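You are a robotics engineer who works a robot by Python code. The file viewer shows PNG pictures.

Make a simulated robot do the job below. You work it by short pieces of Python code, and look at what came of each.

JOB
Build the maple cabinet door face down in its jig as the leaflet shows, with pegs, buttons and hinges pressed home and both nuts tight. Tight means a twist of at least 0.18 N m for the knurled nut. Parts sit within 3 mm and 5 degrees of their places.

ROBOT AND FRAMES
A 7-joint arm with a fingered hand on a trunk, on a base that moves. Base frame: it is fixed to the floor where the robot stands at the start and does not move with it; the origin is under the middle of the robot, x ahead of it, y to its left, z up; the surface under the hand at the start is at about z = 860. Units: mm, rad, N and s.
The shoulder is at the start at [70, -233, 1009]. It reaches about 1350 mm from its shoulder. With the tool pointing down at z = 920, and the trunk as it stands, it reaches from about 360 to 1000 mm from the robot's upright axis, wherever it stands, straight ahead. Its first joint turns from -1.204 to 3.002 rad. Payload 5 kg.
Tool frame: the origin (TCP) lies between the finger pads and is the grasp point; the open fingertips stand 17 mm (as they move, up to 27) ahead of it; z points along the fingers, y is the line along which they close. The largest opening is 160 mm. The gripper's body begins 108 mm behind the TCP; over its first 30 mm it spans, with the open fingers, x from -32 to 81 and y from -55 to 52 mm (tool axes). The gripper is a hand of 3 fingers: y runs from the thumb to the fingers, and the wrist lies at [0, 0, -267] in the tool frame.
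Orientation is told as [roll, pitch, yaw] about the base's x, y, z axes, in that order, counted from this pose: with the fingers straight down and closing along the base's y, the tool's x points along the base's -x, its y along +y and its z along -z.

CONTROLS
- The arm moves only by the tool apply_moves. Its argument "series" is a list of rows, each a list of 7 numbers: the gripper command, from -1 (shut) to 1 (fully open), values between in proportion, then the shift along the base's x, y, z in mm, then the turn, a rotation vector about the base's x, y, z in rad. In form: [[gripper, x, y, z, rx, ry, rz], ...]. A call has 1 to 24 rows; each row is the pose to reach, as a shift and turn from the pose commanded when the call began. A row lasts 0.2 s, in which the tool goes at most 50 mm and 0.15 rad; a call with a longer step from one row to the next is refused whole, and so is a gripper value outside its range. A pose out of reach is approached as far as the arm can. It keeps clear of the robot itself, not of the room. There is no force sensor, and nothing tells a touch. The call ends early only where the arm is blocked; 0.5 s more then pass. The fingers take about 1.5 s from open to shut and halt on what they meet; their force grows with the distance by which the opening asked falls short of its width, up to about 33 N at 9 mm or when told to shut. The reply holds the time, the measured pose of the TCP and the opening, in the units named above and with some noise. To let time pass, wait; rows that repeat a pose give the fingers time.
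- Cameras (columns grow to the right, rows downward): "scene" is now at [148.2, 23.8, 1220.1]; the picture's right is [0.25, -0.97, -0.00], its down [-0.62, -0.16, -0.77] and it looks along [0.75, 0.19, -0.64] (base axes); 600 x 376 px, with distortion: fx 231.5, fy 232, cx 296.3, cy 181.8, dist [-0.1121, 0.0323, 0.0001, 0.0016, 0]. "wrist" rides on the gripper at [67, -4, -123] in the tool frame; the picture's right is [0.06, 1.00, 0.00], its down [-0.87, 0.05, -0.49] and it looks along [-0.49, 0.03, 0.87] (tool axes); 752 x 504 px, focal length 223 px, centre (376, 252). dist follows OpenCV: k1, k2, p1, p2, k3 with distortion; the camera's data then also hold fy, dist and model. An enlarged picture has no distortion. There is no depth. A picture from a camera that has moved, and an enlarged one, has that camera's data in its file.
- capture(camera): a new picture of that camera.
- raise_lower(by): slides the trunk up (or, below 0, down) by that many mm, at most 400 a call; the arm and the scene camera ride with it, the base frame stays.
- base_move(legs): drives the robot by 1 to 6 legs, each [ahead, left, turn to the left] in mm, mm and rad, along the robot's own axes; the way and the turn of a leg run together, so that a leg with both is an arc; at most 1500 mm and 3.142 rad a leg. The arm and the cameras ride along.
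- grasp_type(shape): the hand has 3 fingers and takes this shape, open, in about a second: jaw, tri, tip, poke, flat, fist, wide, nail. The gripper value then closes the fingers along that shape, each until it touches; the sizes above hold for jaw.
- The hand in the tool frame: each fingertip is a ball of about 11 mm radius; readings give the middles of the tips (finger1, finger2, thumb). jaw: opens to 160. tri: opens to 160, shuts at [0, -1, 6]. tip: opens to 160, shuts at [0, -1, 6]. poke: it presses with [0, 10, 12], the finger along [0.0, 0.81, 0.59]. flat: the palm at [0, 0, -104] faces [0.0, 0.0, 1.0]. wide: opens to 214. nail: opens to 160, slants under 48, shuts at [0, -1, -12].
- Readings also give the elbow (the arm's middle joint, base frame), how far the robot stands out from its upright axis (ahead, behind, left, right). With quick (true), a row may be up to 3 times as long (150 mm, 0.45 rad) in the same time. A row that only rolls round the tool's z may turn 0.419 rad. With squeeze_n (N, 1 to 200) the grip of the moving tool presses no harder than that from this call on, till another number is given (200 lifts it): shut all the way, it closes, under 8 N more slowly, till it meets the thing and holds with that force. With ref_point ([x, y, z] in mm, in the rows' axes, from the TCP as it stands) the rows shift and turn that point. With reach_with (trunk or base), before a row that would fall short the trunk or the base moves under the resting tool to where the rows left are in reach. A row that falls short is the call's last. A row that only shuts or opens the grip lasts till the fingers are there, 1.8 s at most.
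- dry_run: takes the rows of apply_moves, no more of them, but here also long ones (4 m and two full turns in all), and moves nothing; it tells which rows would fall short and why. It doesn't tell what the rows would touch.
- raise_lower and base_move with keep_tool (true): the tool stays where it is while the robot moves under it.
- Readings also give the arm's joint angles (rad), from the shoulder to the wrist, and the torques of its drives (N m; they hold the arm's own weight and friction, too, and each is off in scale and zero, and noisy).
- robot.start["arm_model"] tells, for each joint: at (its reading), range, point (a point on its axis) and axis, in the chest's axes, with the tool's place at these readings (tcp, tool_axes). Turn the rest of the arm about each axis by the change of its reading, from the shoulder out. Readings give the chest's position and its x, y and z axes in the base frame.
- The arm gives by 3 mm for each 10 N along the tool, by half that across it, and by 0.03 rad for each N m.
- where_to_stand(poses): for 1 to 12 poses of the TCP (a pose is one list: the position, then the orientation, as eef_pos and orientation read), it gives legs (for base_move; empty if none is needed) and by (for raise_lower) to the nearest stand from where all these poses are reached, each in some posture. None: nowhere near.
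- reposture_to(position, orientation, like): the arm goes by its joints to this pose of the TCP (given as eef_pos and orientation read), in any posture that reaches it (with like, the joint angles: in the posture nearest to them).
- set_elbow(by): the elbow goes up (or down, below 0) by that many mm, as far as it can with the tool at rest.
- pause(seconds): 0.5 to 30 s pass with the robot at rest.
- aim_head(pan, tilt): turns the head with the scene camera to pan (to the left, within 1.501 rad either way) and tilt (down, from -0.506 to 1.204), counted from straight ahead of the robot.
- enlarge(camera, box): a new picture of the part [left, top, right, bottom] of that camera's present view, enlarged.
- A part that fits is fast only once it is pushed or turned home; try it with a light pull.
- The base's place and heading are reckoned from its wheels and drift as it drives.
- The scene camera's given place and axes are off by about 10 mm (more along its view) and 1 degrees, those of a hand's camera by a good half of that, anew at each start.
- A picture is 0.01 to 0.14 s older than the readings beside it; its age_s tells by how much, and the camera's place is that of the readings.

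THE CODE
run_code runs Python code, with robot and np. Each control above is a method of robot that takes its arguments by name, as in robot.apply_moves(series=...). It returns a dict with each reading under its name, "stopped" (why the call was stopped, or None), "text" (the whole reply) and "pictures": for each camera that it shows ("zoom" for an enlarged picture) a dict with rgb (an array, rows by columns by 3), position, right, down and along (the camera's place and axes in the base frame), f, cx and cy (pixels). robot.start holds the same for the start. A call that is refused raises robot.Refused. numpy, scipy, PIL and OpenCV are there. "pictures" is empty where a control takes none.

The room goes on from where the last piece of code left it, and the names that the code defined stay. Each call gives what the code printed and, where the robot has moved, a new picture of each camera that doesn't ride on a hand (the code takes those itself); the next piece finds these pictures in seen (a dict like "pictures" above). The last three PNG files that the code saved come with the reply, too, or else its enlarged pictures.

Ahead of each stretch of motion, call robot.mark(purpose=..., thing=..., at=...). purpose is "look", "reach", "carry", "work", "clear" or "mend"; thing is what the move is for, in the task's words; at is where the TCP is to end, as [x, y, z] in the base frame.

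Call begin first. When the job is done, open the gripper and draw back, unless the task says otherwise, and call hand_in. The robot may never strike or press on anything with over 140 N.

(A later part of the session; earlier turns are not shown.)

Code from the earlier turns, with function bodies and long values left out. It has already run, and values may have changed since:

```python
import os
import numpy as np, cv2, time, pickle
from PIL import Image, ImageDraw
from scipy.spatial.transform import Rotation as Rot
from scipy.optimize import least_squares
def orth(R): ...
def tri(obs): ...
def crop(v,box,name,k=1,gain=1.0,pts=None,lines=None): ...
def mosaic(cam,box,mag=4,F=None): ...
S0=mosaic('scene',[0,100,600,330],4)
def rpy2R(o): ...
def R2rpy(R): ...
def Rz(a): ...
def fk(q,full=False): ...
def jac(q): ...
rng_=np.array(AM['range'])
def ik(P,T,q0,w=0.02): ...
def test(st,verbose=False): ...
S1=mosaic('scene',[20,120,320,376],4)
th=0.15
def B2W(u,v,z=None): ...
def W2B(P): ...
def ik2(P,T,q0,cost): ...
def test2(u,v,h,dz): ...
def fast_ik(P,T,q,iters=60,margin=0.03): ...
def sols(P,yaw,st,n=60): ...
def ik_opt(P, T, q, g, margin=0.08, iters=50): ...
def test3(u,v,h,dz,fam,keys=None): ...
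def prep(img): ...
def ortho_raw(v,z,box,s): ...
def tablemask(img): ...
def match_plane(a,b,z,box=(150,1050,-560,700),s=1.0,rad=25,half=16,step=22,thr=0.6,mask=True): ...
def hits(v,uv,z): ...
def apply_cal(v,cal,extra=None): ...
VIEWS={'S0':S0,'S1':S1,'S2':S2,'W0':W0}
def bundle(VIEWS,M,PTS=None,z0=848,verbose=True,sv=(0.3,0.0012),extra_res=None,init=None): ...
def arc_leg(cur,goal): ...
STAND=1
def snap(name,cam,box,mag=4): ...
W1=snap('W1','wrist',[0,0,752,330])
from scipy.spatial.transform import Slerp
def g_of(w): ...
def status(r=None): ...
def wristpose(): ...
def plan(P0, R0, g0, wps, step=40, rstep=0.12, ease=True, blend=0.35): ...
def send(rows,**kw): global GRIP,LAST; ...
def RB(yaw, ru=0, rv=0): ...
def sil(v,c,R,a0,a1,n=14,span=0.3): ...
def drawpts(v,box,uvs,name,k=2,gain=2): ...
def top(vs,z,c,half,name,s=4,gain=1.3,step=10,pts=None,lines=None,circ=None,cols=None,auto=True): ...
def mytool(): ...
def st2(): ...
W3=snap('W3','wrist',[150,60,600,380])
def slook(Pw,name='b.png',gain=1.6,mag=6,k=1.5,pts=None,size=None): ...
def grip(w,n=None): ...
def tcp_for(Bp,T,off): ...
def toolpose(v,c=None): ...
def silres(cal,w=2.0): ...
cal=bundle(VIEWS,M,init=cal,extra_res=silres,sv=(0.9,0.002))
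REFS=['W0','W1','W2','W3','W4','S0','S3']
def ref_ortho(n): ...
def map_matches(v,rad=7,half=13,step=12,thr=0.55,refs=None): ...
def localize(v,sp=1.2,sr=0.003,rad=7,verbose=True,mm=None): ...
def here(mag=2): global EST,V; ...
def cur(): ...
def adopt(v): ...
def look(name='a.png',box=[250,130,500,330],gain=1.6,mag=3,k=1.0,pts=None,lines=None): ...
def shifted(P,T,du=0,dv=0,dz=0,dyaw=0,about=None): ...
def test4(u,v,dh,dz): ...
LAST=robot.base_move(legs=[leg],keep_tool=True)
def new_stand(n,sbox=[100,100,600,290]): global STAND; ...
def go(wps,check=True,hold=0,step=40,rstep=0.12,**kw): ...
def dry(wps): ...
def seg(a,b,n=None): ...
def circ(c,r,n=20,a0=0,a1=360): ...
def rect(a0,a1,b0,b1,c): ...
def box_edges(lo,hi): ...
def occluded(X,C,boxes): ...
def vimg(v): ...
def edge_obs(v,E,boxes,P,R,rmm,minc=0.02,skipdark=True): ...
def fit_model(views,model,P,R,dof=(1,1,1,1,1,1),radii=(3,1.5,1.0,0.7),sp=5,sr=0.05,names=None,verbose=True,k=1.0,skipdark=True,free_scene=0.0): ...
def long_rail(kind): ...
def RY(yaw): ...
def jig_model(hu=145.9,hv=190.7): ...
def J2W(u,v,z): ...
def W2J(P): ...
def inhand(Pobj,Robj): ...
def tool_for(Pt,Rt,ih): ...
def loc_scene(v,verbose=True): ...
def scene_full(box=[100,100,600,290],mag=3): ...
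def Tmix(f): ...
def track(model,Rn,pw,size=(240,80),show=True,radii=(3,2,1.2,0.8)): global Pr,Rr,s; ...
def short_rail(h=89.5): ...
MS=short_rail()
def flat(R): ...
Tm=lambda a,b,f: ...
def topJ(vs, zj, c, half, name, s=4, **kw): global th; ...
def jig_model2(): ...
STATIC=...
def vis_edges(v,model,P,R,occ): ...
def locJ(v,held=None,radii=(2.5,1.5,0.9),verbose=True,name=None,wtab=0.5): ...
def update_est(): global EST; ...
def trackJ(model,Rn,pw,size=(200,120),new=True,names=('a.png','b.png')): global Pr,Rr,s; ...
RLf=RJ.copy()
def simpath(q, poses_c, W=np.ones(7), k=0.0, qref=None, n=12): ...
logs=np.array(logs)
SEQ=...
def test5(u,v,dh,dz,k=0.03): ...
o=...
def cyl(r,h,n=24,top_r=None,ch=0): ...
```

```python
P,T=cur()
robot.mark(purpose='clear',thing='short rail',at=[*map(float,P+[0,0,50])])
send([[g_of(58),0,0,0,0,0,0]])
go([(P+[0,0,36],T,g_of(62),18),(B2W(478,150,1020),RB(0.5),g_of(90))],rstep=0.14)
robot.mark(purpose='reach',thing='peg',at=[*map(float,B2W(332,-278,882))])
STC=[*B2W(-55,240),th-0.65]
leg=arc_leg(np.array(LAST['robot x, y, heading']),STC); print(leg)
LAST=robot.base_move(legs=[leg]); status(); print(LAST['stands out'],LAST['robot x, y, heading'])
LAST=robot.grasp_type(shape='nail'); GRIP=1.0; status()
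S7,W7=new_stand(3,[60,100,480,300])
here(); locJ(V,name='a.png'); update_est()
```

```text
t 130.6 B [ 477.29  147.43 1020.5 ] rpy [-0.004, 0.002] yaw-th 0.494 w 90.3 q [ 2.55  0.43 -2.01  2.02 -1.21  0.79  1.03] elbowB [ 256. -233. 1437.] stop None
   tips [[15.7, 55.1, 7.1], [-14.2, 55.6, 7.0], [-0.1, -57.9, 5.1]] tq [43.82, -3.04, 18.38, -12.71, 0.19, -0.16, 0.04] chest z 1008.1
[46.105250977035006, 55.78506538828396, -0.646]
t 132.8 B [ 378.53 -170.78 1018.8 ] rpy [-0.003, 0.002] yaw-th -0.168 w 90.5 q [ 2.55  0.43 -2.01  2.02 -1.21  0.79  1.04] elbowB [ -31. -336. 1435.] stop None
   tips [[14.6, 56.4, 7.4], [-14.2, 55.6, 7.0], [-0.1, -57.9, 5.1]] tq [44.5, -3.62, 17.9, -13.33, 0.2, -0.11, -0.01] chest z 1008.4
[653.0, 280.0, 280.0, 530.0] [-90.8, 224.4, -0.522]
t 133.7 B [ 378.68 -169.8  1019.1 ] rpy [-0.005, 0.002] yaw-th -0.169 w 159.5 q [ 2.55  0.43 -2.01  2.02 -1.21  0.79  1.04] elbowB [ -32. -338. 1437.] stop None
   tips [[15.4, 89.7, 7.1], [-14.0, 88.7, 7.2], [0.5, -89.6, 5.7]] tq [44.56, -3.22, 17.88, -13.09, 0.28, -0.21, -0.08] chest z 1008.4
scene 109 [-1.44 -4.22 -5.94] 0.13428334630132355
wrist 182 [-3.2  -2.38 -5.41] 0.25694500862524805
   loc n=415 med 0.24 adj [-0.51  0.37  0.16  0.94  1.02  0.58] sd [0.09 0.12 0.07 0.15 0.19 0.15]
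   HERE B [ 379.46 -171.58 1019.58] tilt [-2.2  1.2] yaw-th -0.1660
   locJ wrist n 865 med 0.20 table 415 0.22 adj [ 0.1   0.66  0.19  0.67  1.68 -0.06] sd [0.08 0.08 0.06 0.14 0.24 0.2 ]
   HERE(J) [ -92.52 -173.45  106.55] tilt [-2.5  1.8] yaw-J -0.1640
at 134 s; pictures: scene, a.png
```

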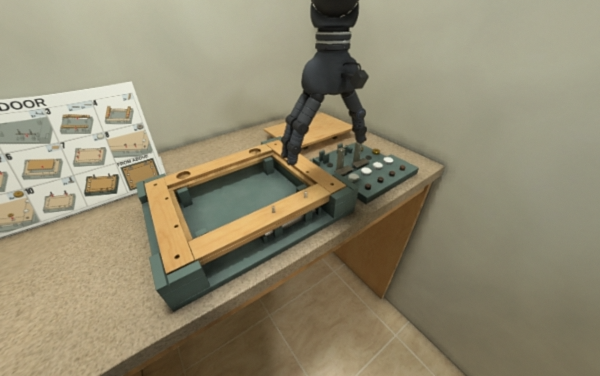

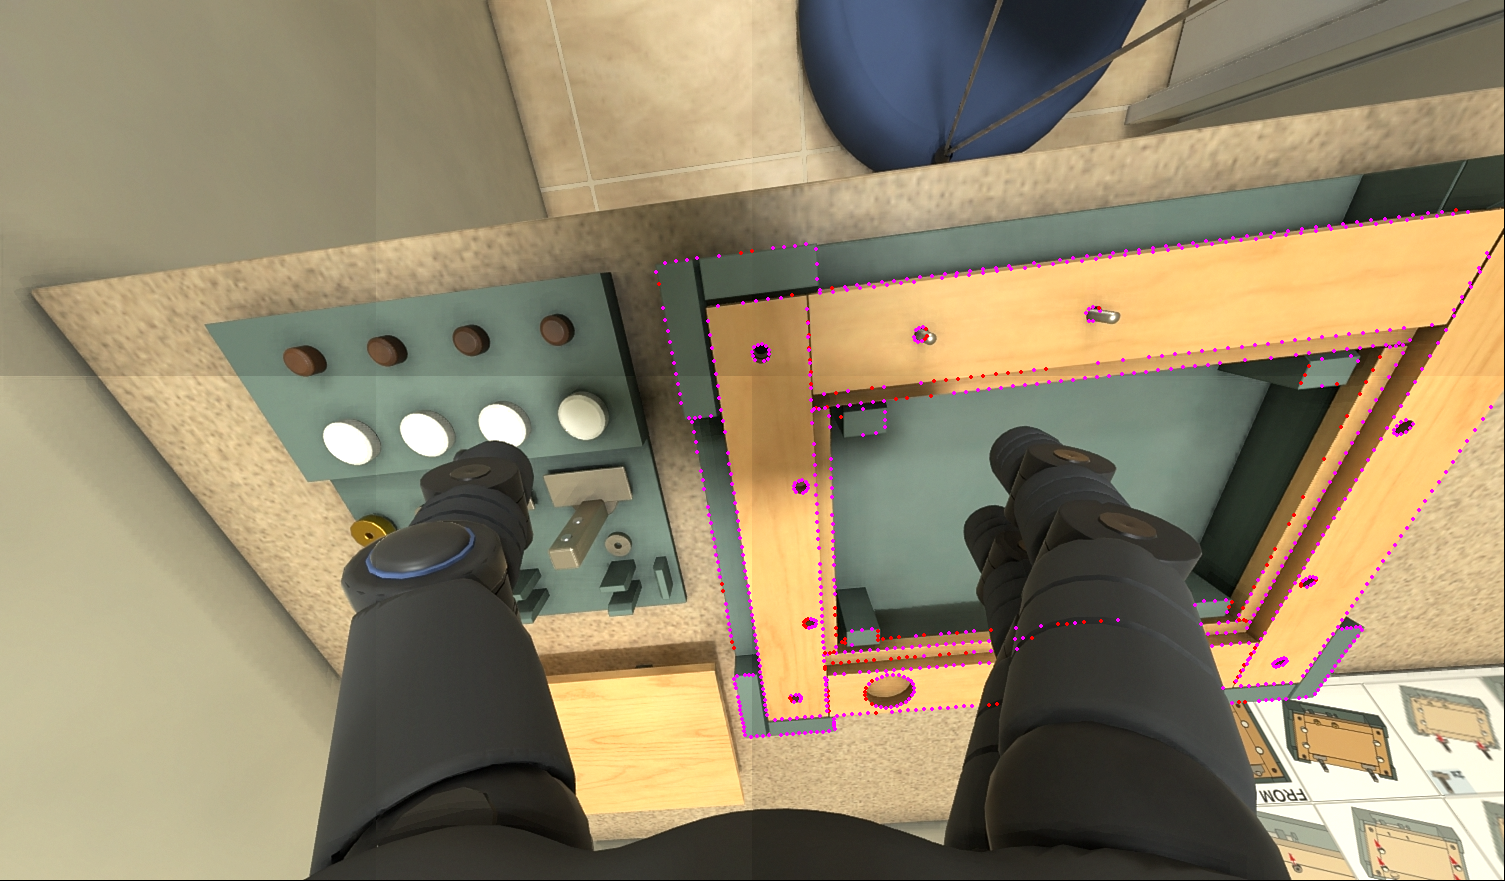

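```python
W8=mosaic('wrist',[0,60,752,400],4); W8.stand=STAND; W8.mm=np.zeros((0,4)); W8.extra=V.extra.copy(); apply_cal(W8,cal); adopt(W8)
VIEWS['W7']=V; REFS.append('W7')
def lathe_fit(views,prof,P,dof=(1,1,0,0,0,0),R=None,radii=(2,1.2,0.7),names=None,verbose=False,sides=(),skipdark=False,sr=0.05,sp=5):
    # prof: list of (r,z,kind); kind 't' = whole circle, 'b' = only the half that faces the camera, 'f' only the far half
    R=np.eye(3) if R is None else R; P=np.array(P,float); dof=np.array(dof,bool); P0,R0=P.copy(),R.copy(); x=np.zeros(dof.sum()); pri=np.array([sp]*3+[sr*100]*3)[dof]
    def pose(x):
        y=np.zeros(6);y[dof]=x; return P0+R0@y[:3],R0@Rot.from_rotvec(y[3:]*1e-2).as_matrix()
    def edges(v,P,R):
        C=R.T@(v.pos-P); a=np.degrees(np.arctan2(C[1],C[0])); E=[]
        for r,z,k in prof: E.append(circ((0,0,z),r,32) if k=='t' else circ((0,0,z),r,16,a-75,a+75) if k=='b' else circ((0,0,z),r,16,a+105,a+255))
        d=np.hypot(C[0],C[1])
        for r,z0,z1 in sides:
            if d>r*1.5:
                for sg in (1,-1):
                    b=np.radians(a)+sg*np.arccos(r/d); E.append(seg((r*np.cos(b),r*np.sin(b),z0),(r*np.cos(b),r*np.sin(b),z1),max(3,int(abs(z1-z0)/1.2))))
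        return np.vstack(E)
    for rmm in radii:
        O=[edge_obs(v,edges(v,P,R),[],P,R,rmm,skipdark=skipdark) for v in views]
        def f(x,raw=False):
            P_,R_=pose(x); r=[]
            for v,o in zip(views,O):
                d=((v.proj(P_+o[:,:3]@R_.T)-o[:,3:5])*o[:,5:7]).sum(1)/o[:,7]
                if raw: r.append(d); continue
                d=d/max(0.15,rmm/5); r.append(np.sign(d)*np.sqrt(np.log1p(d*d))*(0.6 if v.cam=='scene' else 1))
            return r if raw else np.concatenate(r+[x/pri])
        res=least_squares(f,x); x=res.x; P,R=pose(x)
    if verbose: print('   lathe n',[len(o) for o in O],'med',[round(float(np.median(np.abs(d))),2) if len(d) else None for d in f(x,True)],'B',W2B(P),'axis(B)',W2B(R[:,2]*1000).round(0))
    if names:
        ims=[]
        for v in views:
            E=edges(v,P,R); uv=v.proj(P+E[:,:3]@R.T); c=(uv.min(0)+uv.max(0))/2; h=(uv.max(0)-uv.min(0)).max()*0.9+6; lo=(c-h).astype(int); hi=lo+int(2*h); kk=460/int(2*h)
            im=crop(v,[*lo,*hi],'_t.png',kk,1.7); d=ImageDraw.Draw(im)
            for a in (uv-lo+.5)*kk: d.ellipse([a[0]-1,a[1]-1,a[0]+1,a[1]+1],fill=(255,0,255))
            ims.append(im)
        os.remove('_t.png'); out=Image.new('RGB',(460*len(ims),460))
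        for i,im in enumerate(ims): out.paste(im,(460*i,0))
        out.save(names)
    return P,R
PEG=[(8,9,'t'),(8,0,'b')]; BTN=[(14.1,7.8,'t'),(14.1,0,'b')]
PEGS=[];BTNS=[]
for i in range(4):
    p,_=lathe_fit([W8,W1,S0],PEG,B2W(332.2,-277.8-50.3*i,881.3),dof=(1,1,1,0,0,0),radii=(3,2,1.2,0.7),verbose=True,names='a.png' if i==3 else None); PEGS.append(p)
for i in range(4):
    p,_=lathe_fit([W8,W1,S0],BTN,B2W(382.1,-278.2-50.3*i,881.3),dof=(1,1,1,0,0,0),radii=(3,2,1.2,0.7),verbose=True,names='b.png' if i==3 else None); BTNS.append(p)
topJ([W8],20,(-122.5,-167.8),(10,10),'c.png',25,step=5,circ=[(-122.7,-167.8,4)])
```

```text
lathe n [31, 38, 34] med [0.14, 0.08, 0.15] B [ 332.41 -277.43  881.8 ] axis(B) [   0.    0. 1000.]
   lathe n [33, 40, 37] med [0.15, 0.13, 0.12] B [ 332.23 -327.37  881.74] axis(B) [   0.    0. 1000.]
   lathe n [35, 41, 33] med [0.16, 0.21, 0.11] B [ 332.27 -377.57  881.27] axis(B) [   0.    0. 1000.]
   lathe n [33, 37, 37] med [0.1, 0.25, 0.13] B [ 332.1  -427.54  881.2 ] axis(B) [   0.    0. 1000.]
   lathe n [41, 44, 42] med [0.14, 0.09, 0.12] B [ 382.37 -277.61  881.38] axis(B) [   0.    0. 1000.]
   lathe n [37, 45, 39] med [0.1, 0.12, 0.21] B [ 382.23 -327.29  881.68] axis(B) [   0.    0. 1000.]
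   lathe n [40, 46, 35] med [0.08, 0.11, 0.23] B [ 382.15 -377.17  881.74] axis(B) [   0.    0. 1000.]
   lathe n [41, 43, 37] med [0.06, 0.11, 0.31] B [ 381.99 -426.98  881.82] axis(B) [   0.    0. 1000.]
at 134 s; pictures: a.png, b.png, c.png
```

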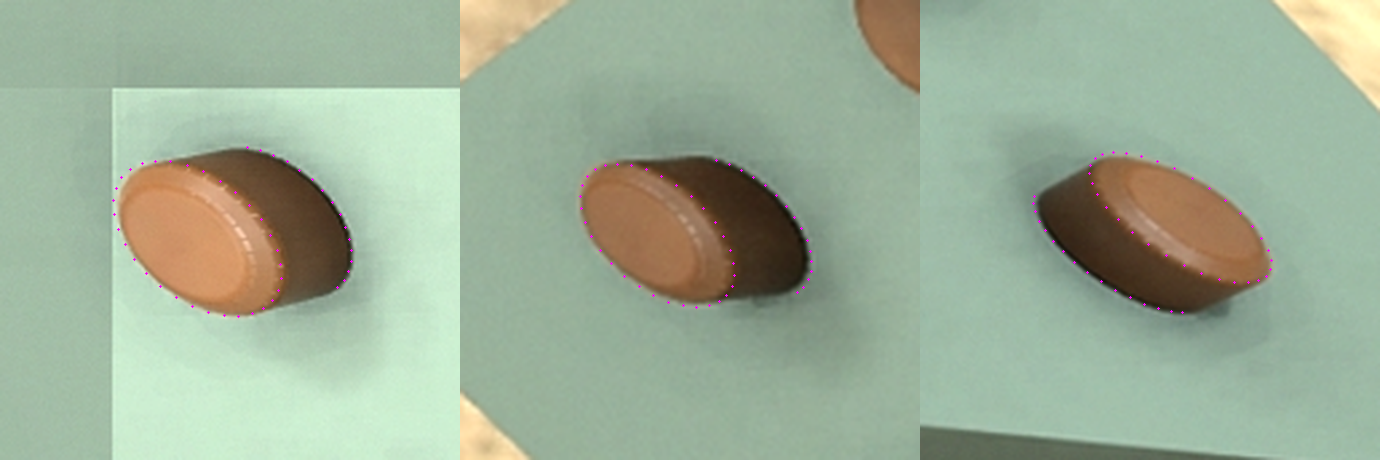

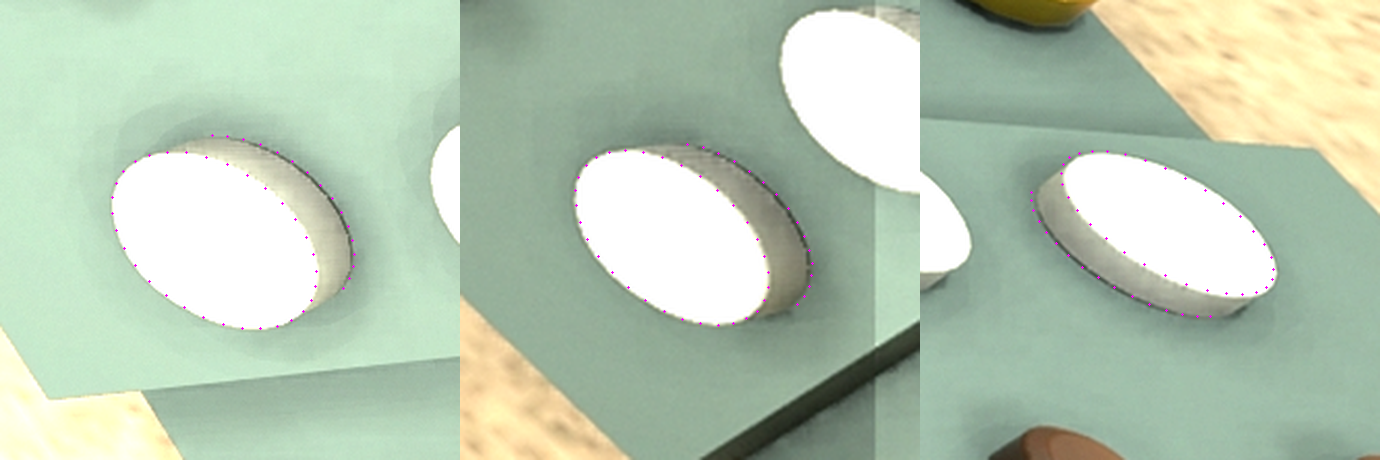

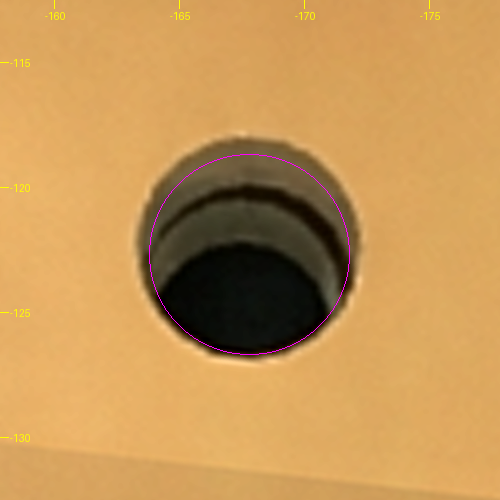

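```python
TPK=RB(0.873)
def grasp_pose(Pobj,T,yc,dz=0.0): return np.asarray(Pobj)+[0,0,dz]-T@np.array([0,yc,0])
Pg=grasp_pose(PEGS[0],TPK,3.7); Pg[2]=881
go([(B2W(345,-255,975),RB(0.65),g_of(40)),(Pg+[0,0,30],TPK,g_of(22),20)],hold=2,rstep=0.14)
here(); P,T=cur(); print(LAST['stands out'])
v=look('a.png',box=[200,100,560,380],pts=[P+T@np.array(t) for t in LAST['fingertips']])
p,_=lathe_fit([v],PEG,PEGS[0],verbose=True)
s=slook(Pg+[0,0,20],'b.png')
```

```text
t 137.6 B [ 333.2  -278.62  911.  ] rpy [0.002, -0.003] yaw-th 0.871 w 22.6 q [ 2.49  0.58 -2.19  2.11 -1.15  0.6  -0.12] elbowB [ -78. -405. 1381.] stop None
   tips [[15.0, 21.4, -11.9], [-15.0, 21.3, -11.9], [0.2, -23.2, -14.4]] tq [45.55, -10.57, 20.17, -10.48, 0.38, -0.27, -0.02] chest z 1008.1
   loc n=12 med 0.25 adj [ 0.21 -0.19  1.   -0.16  2.13 -2.88] sd [0.4  0.63 0.21 1.69 1.09 1.3 ]
   HERE B [ 333.23 -278.89  911.61] tilt [ 3.7 -2.8] yaw-th 0.8694
[715.0, 280.0, 280.0, 619.0]
   lathe n [39] med [0.06] B [ 331.92 -276.49  881.8 ] axis(B) [   0.    0. 1000.]
at 138 s; pictures: scene, a.png, b.png
```

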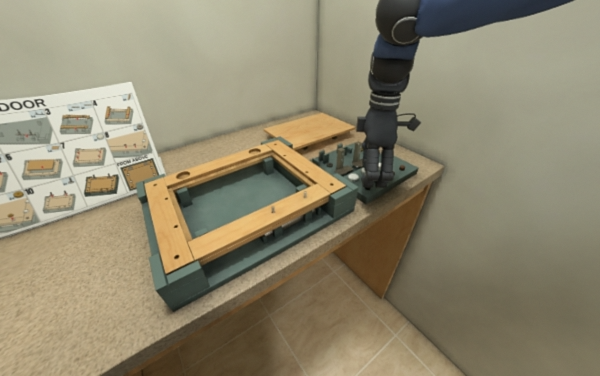

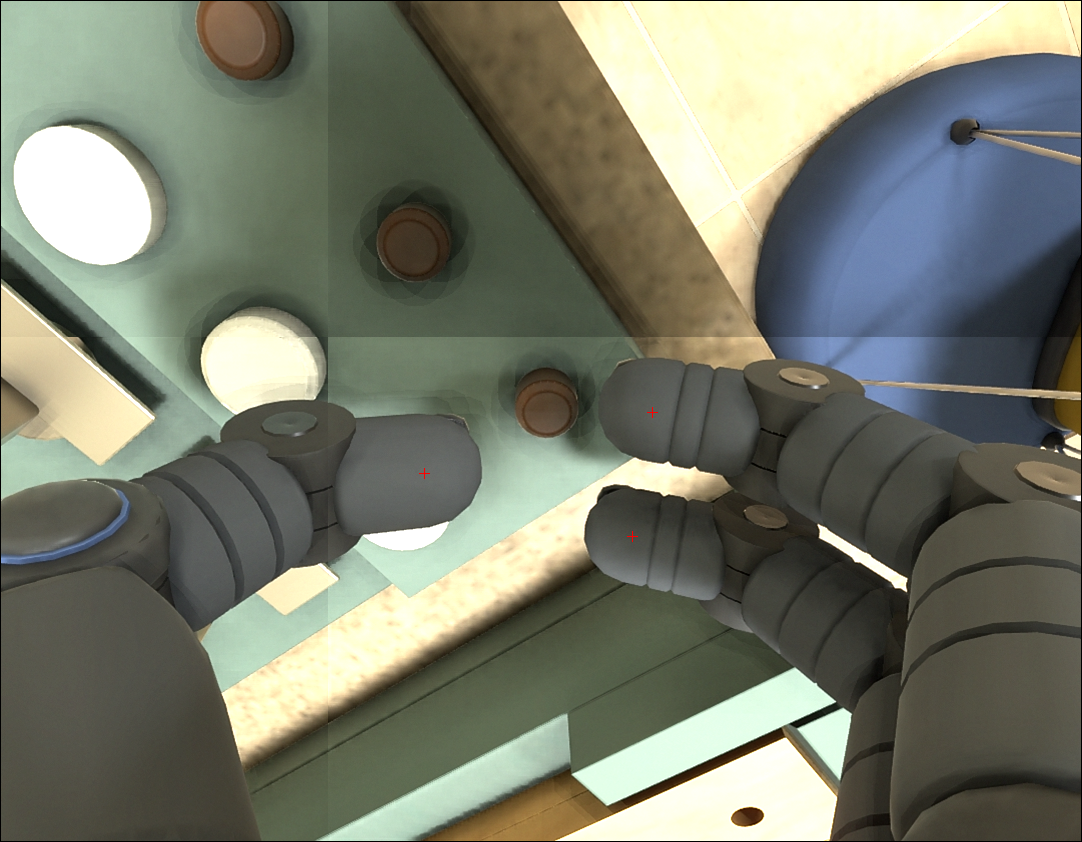

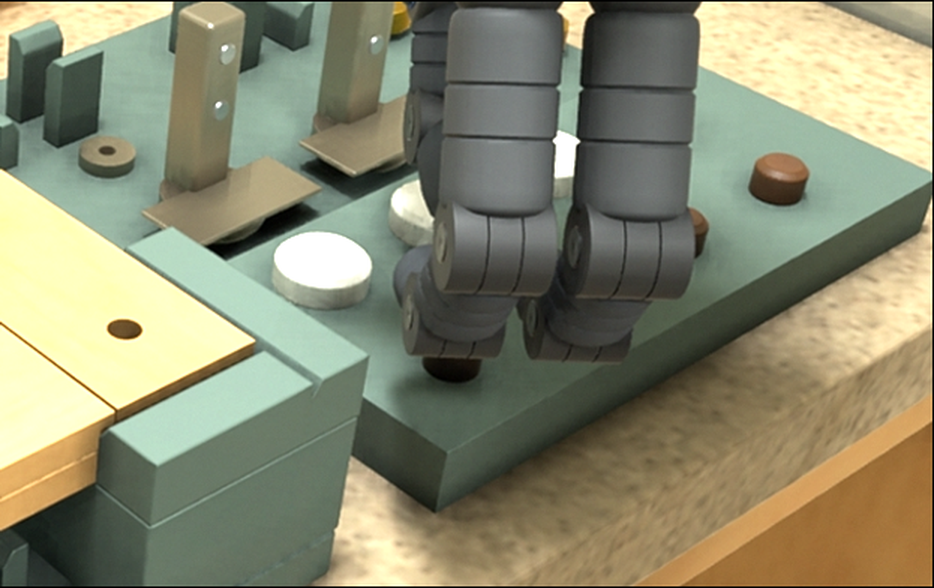

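```python
def close_wait(n,maxrows=3,tol=0.6):
    send([[-1,0,0,0,0,0,0]],squeeze_n=n); w=LAST['width']; print('  closed',w,LAST['tips'] if 'tips' in LAST else LAST['fingertips'],LAST['clock'])
    time.sleep(3)
Pg=grasp_pose(p,TPK,3.7); Pg[2]=880.3
go([(Pg+[0,0,10],TPK,GRIP,10),(Pg,TPK,GRIP,5)])
close_wait(7)
here(); P,T=cur()
v=look('a.png',box=[290,170,460,310],mag=6,pts=[P+T@np.array(t) for t in LAST['fingertips']],gain=2.2)
```

```text
t 139.0 B [ 334.09 -278.76  879.2 ] rpy [-0.005, 0.005] yaw-th 0.879 w 22.7 q [ 2.44  0.58 -2.2   2.13 -1.13  0.54 -0.1 ] elbowB [ -60. -413. 1370.] stop None
   tips [[15.0, 21.4, -11.9], [-15.0, 21.3, -11.9], [-0.7, -23.1, -14.5]] tq [44.51, -9.45, 17.95, -9.06, 0.27, -0.41, 0.04] chest z 1008.2
  closed 11.7 [[15.0, 15.4, -12.3], [-14.6, 14.7, -12.3], [-0.2, -17.1, -12.3]] 139.7
   loc n=9 med 0.92 adj [ 0.74  0.16 -0.86  0.43 -0.36 -2.09] sd [0.45 0.66 0.37 2.32 1.43 1.69]
   HERE B [ 335.29 -278.93  879.92] tilt [-5.3  1.5] yaw-th 0.8772
at 140 s; pictures: scene, a.png
```

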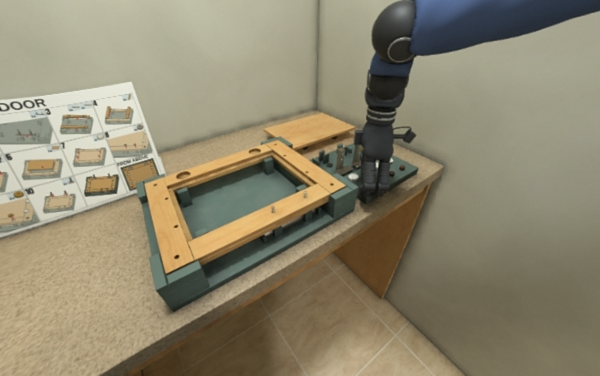

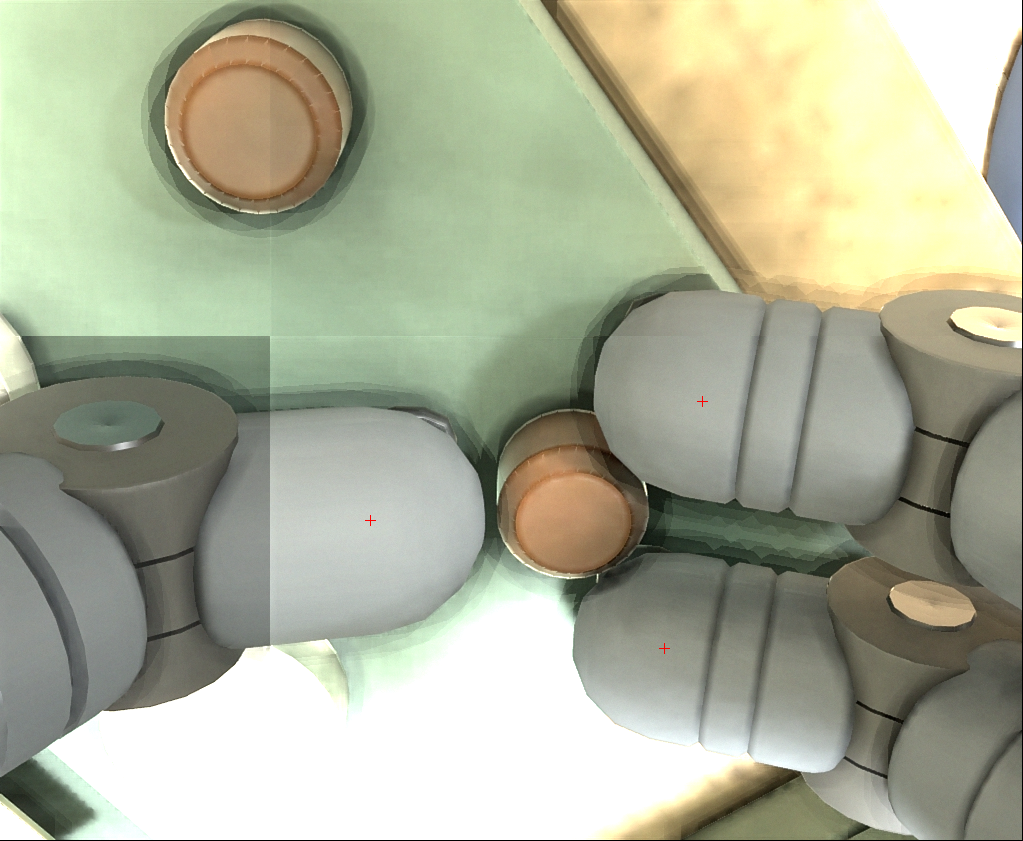

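```python
send([[-1,0,0,0.3,0,0,0],[-1,0,0,0.6,0,0,0],[-1,0,0,0.6,0,0,0],[-1,0,0,0.6,0,0,0]]); status()
time.sleep(3)
P,T=cur()
v=look('a.png',box=[290,170,460,310],mag=6,gain=2.2)
```

```text
t 141.0 B [ 334.84 -279.17  881.7 ] rpy [-0.005, 0.005] yaw-th 0.879 w 2.3 q [ 2.44  0.58 -2.2   2.13 -1.13  0.54 -0.1 ] elbowB [ -60. -413. 1370.] stop None
   tips [[14.4, 9.5, -12.7], [-14.8, 10.1, -12.0], [0.0, -13.8, -14.1]] tq [47.15, -9.4, 19.77, -9.24, 0.19, -0.09, 0.0] chest z 1008.1
at 141 s; pictures: scene, a.png
```

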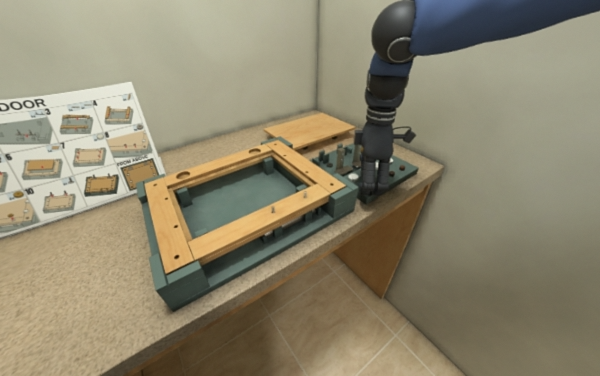

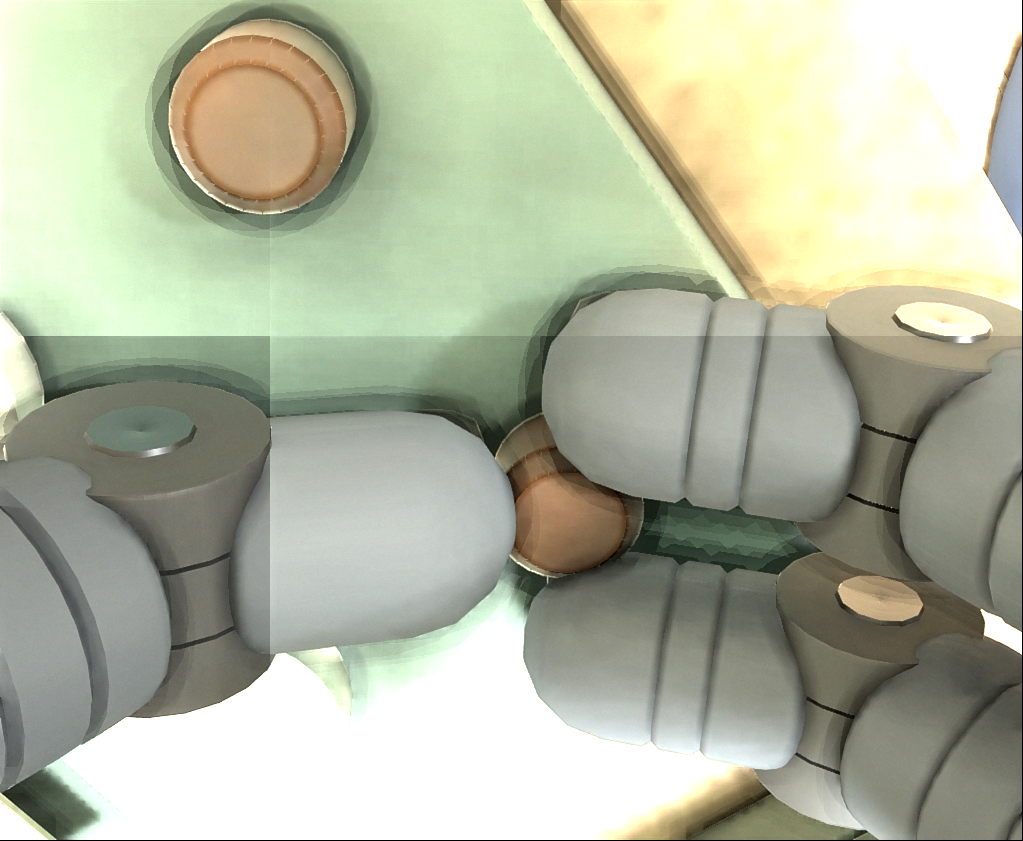

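```python
HOLES=[J2W(122.5+0.2,168.08,20),J2W(-122.5+0.2,168.08,20),J2W(122.5-0.2,-167.8,20),J2W(-122.5-0.2,-167.8,20)]
robot.mark(purpose='carry',thing='peg',at=[*map(float,HOLES[3]+[0,0,8])])
send([[-1,0,0,z,0,0,0] for z in (3,8,15,23,30,34)]); status()
P,T=cur()
v=look('a.png',box=[310,200,435,284],mag=6,gain=2.5,k=1.5)
s=slook(P,'b.png',gain=2.5,k=2)
```

```text
t 142.7 B [ 335.17 -280.34  914.3 ] rpy [-0.005, 0.005] yaw-th 0.879 w 0.0 q [ 2.48  0.58 -2.18  2.11 -1.17  0.6  -0.13] elbowB [ -75. -405. 1380.] stop None
   tips [[14.4, 5.3, -12.6], [-14.5, 5.3, -12.8], [-0.1, -7.7, -15.4]] tq [46.42, -10.21, 19.6, -10.69, 0.18, -0.14, 0.01] chest z 1008.1
at 143 s; pictures: scene, a.png, b.png
```

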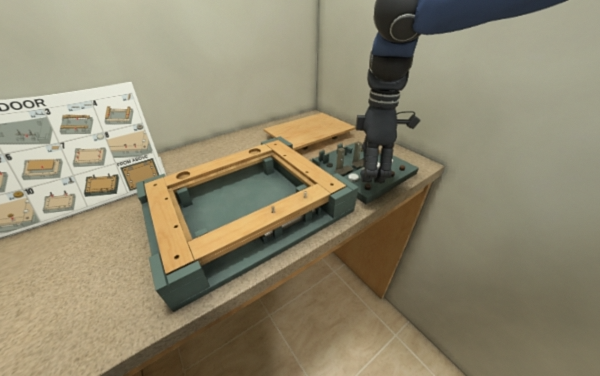

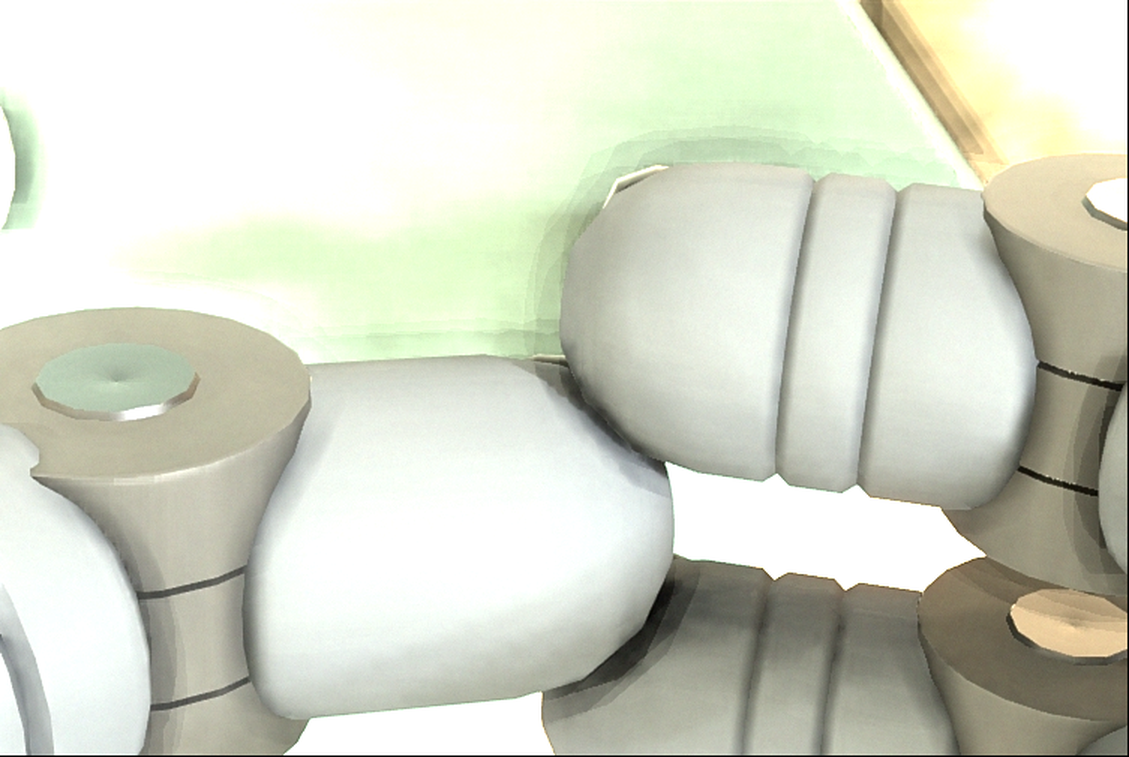

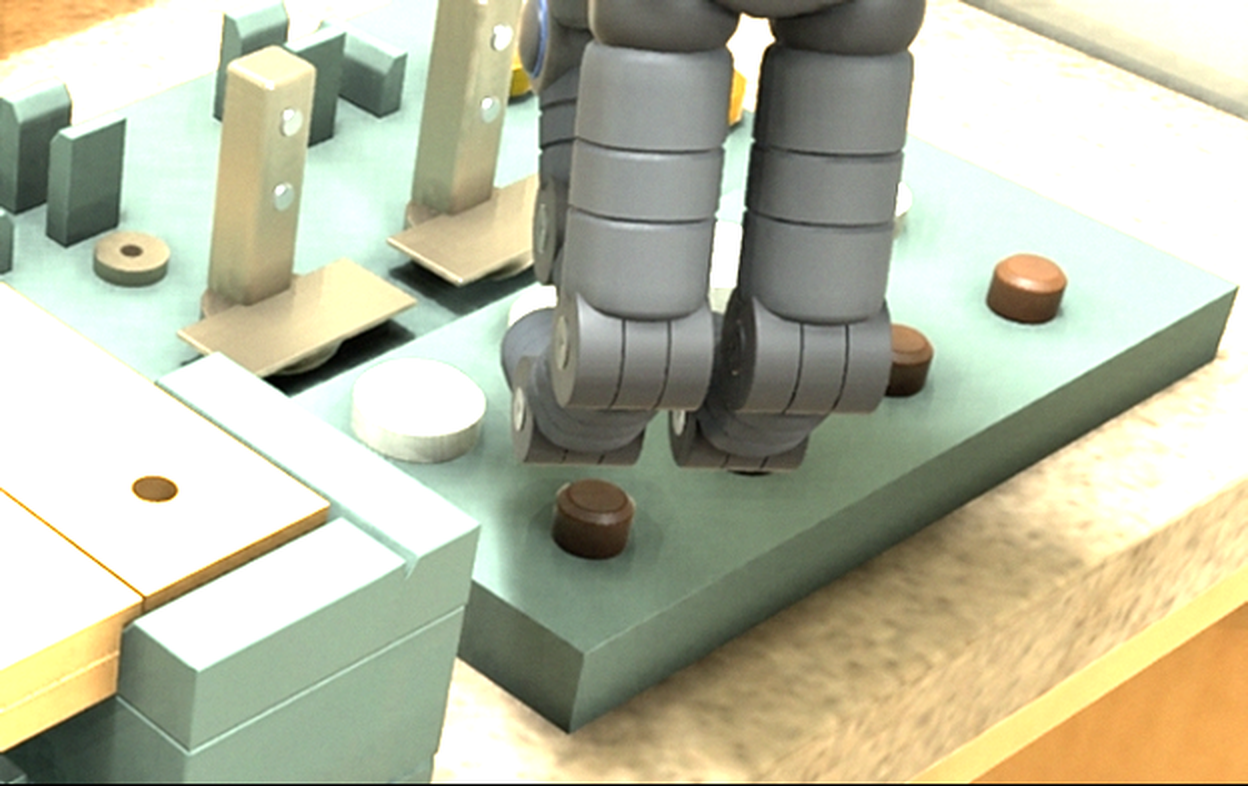

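```python
robot.mark(purpose='mend',thing='peg',at=[*map(float,Pg)])
def peg_meas(guess,prof=PEG,dof=(1,1,0,0,0,0),name='a.png',radii=(2,1.2,0.7),show=True):
    v=look(name if show else None,box=[312,195,437,279],mag=6,gain=2.0,k=1.3)
    return v
TPK2=TPK@Rot.from_rotvec([-0.03,0,0]).as_matrix()
print(TPK2@np.array([0,-15,0]))
if (TPK2@np.array([0,-15,0]))[2]>0: TPK2=TPK@Rot.from_rotvec([0.03,0,0]).as_matrix()
Pg=grasp_pose(PEGS[0],TPK2,3.2); Pg[2]=878.5
go([(Pg+[0,0,22],TPK2,g_of(19),6),(Pg+[0,0,10],TPK2,g_of(19),6),(Pg,TPK2,g_of(19),4)],hold=1)
v0=peg_meas(None,name='a.png')
send([[-1,0,0,0,0,0,0],[-1,0,0,-0.1,0,0,0],[-1,0,0,0,0,0,0],[-1,0,0,-0.1,0,0,0]],squeeze_n=5); status()
v1=peg_meas(None,name='b.png')
```

```text
[12.8  -7.81 -0.45]
t 144.7 B [ 334.48 -276.89  879.9 ] rpy [0.032, -0.003] yaw-th 0.870 w 17.7 q [ 2.44  0.58 -2.19  2.11 -1.14  0.58 -0.11] elbowB [ -56. -416. 1364.] stop None
   tips [[15.5, 20.3, -12.0], [-14.8, 20.6, -10.2], [0.5, -21.8, -14.0]] tq [43.24, -8.78, 16.24, -6.86, 0.05, 0.03, -0.01] chest z 1008.1
t 146.0 B [ 334.28 -276.86  879.4 ] rpy [0.033, -0.002] yaw-th 0.872 w 4.1 q [ 2.44  0.58 -2.2   2.11 -1.14  0.58 -0.11] elbowB [ -59. -416. 1363.] stop None
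   tips [[15.9, 9.7, -12.1], [-15.9, 10.6, -12.6], [-0.1, -15.5, -13.8]] tq [44.77, -9.75, 17.87, -8.93, 0.08, -0.09, -0.08] chest z 1008.0
at 146 s; pictures: scene, a.png, b.png
```

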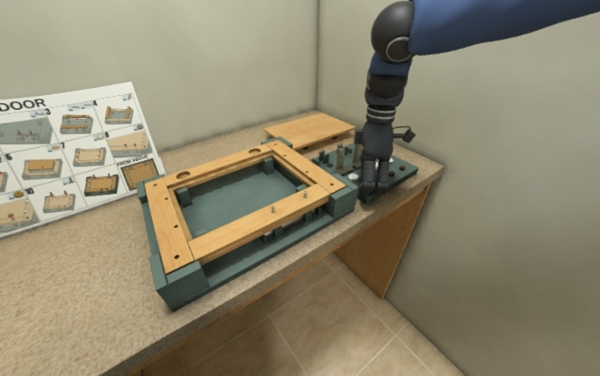

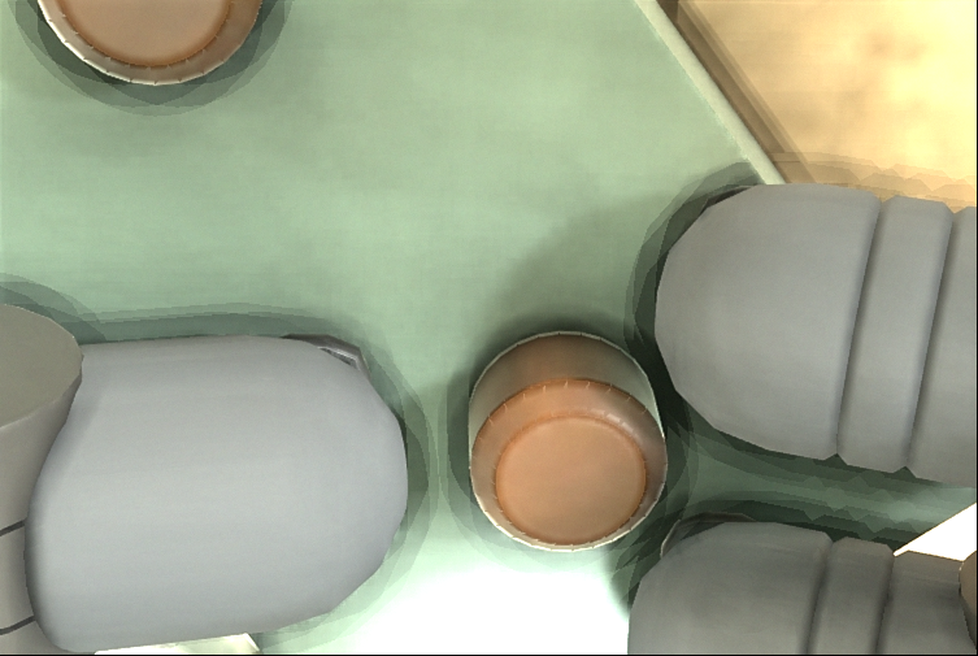

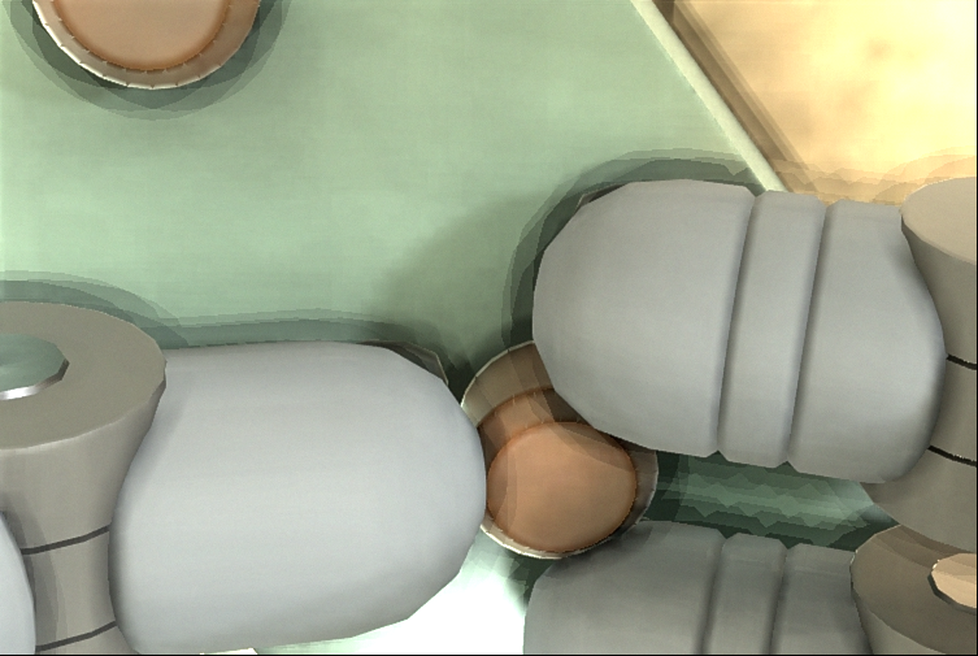

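```python
send([[-1,0,0,2,0,0,0],[-1,0,0,4,0,0,0]]); status()
v2=peg_meas(None,name='a.png')
```

```text
t 146.8 B [ 334.23 -277.16  882.9 ] rpy [0.033, -0.002] yaw-th 0.872 w 3.9 q [ 2.44  0.58 -2.19  2.11 -1.14  0.58 -0.11] elbowB [ -61. -415. 1364.] stop None
   tips [[15.9, 9.7, -12.1], [-15.9, 10.6, -12.6], [-0.7, -14.5, -14.2]] tq [47.76, -9.64, 19.88, -9.86, 0.14, -0.15, 0.04] chest z 1008.0
at 147 s; pictures: scene, a.png
```

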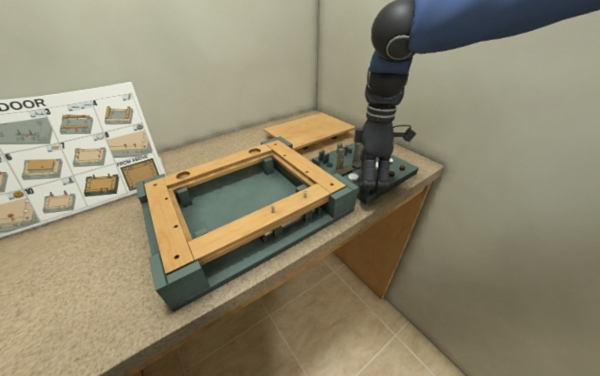

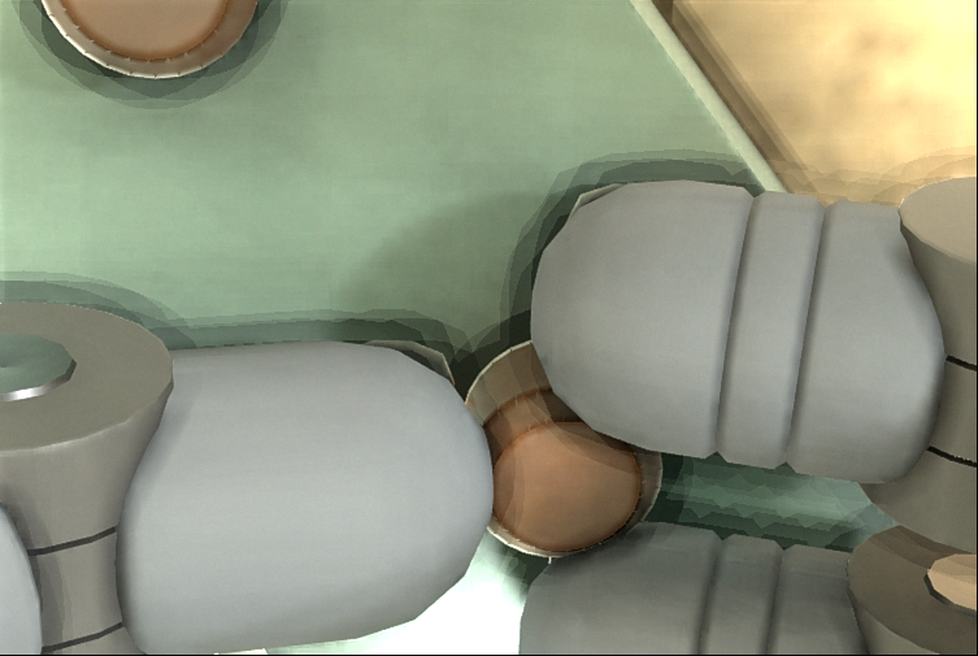

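```python
robot.mark(purpose='carry',thing='peg',at=[*map(float,HOLES[3]+[0,0,8])])
send([[-1,0,0,z,0,0,0] for z in (4,9,14,20,26)]); status()
v3=peg_meas(None,name='a.png')
P,T=cur(); s=slook(P,'b.png',gain=2.5,k=2)
```

```text
t 148.2 B [ 334.76 -278.35  909.1 ] rpy [0.033, -0.002] yaw-th 0.872 w 3.8 q [ 2.47  0.58 -2.19  2.09 -1.16  0.63 -0.13] elbowB [ -69. -406. 1376.] stop None
   tips [[15.9, 9.7, -12.1], [-15.9, 10.6, -12.6], [-0.7, -14.5, -14.2]] tq [46.56, -9.2, 19.43, -10.98, 0.2, -0.11, -0.07] chest z 1007.7
at 148 s; pictures: scene, a.png, b.png
```

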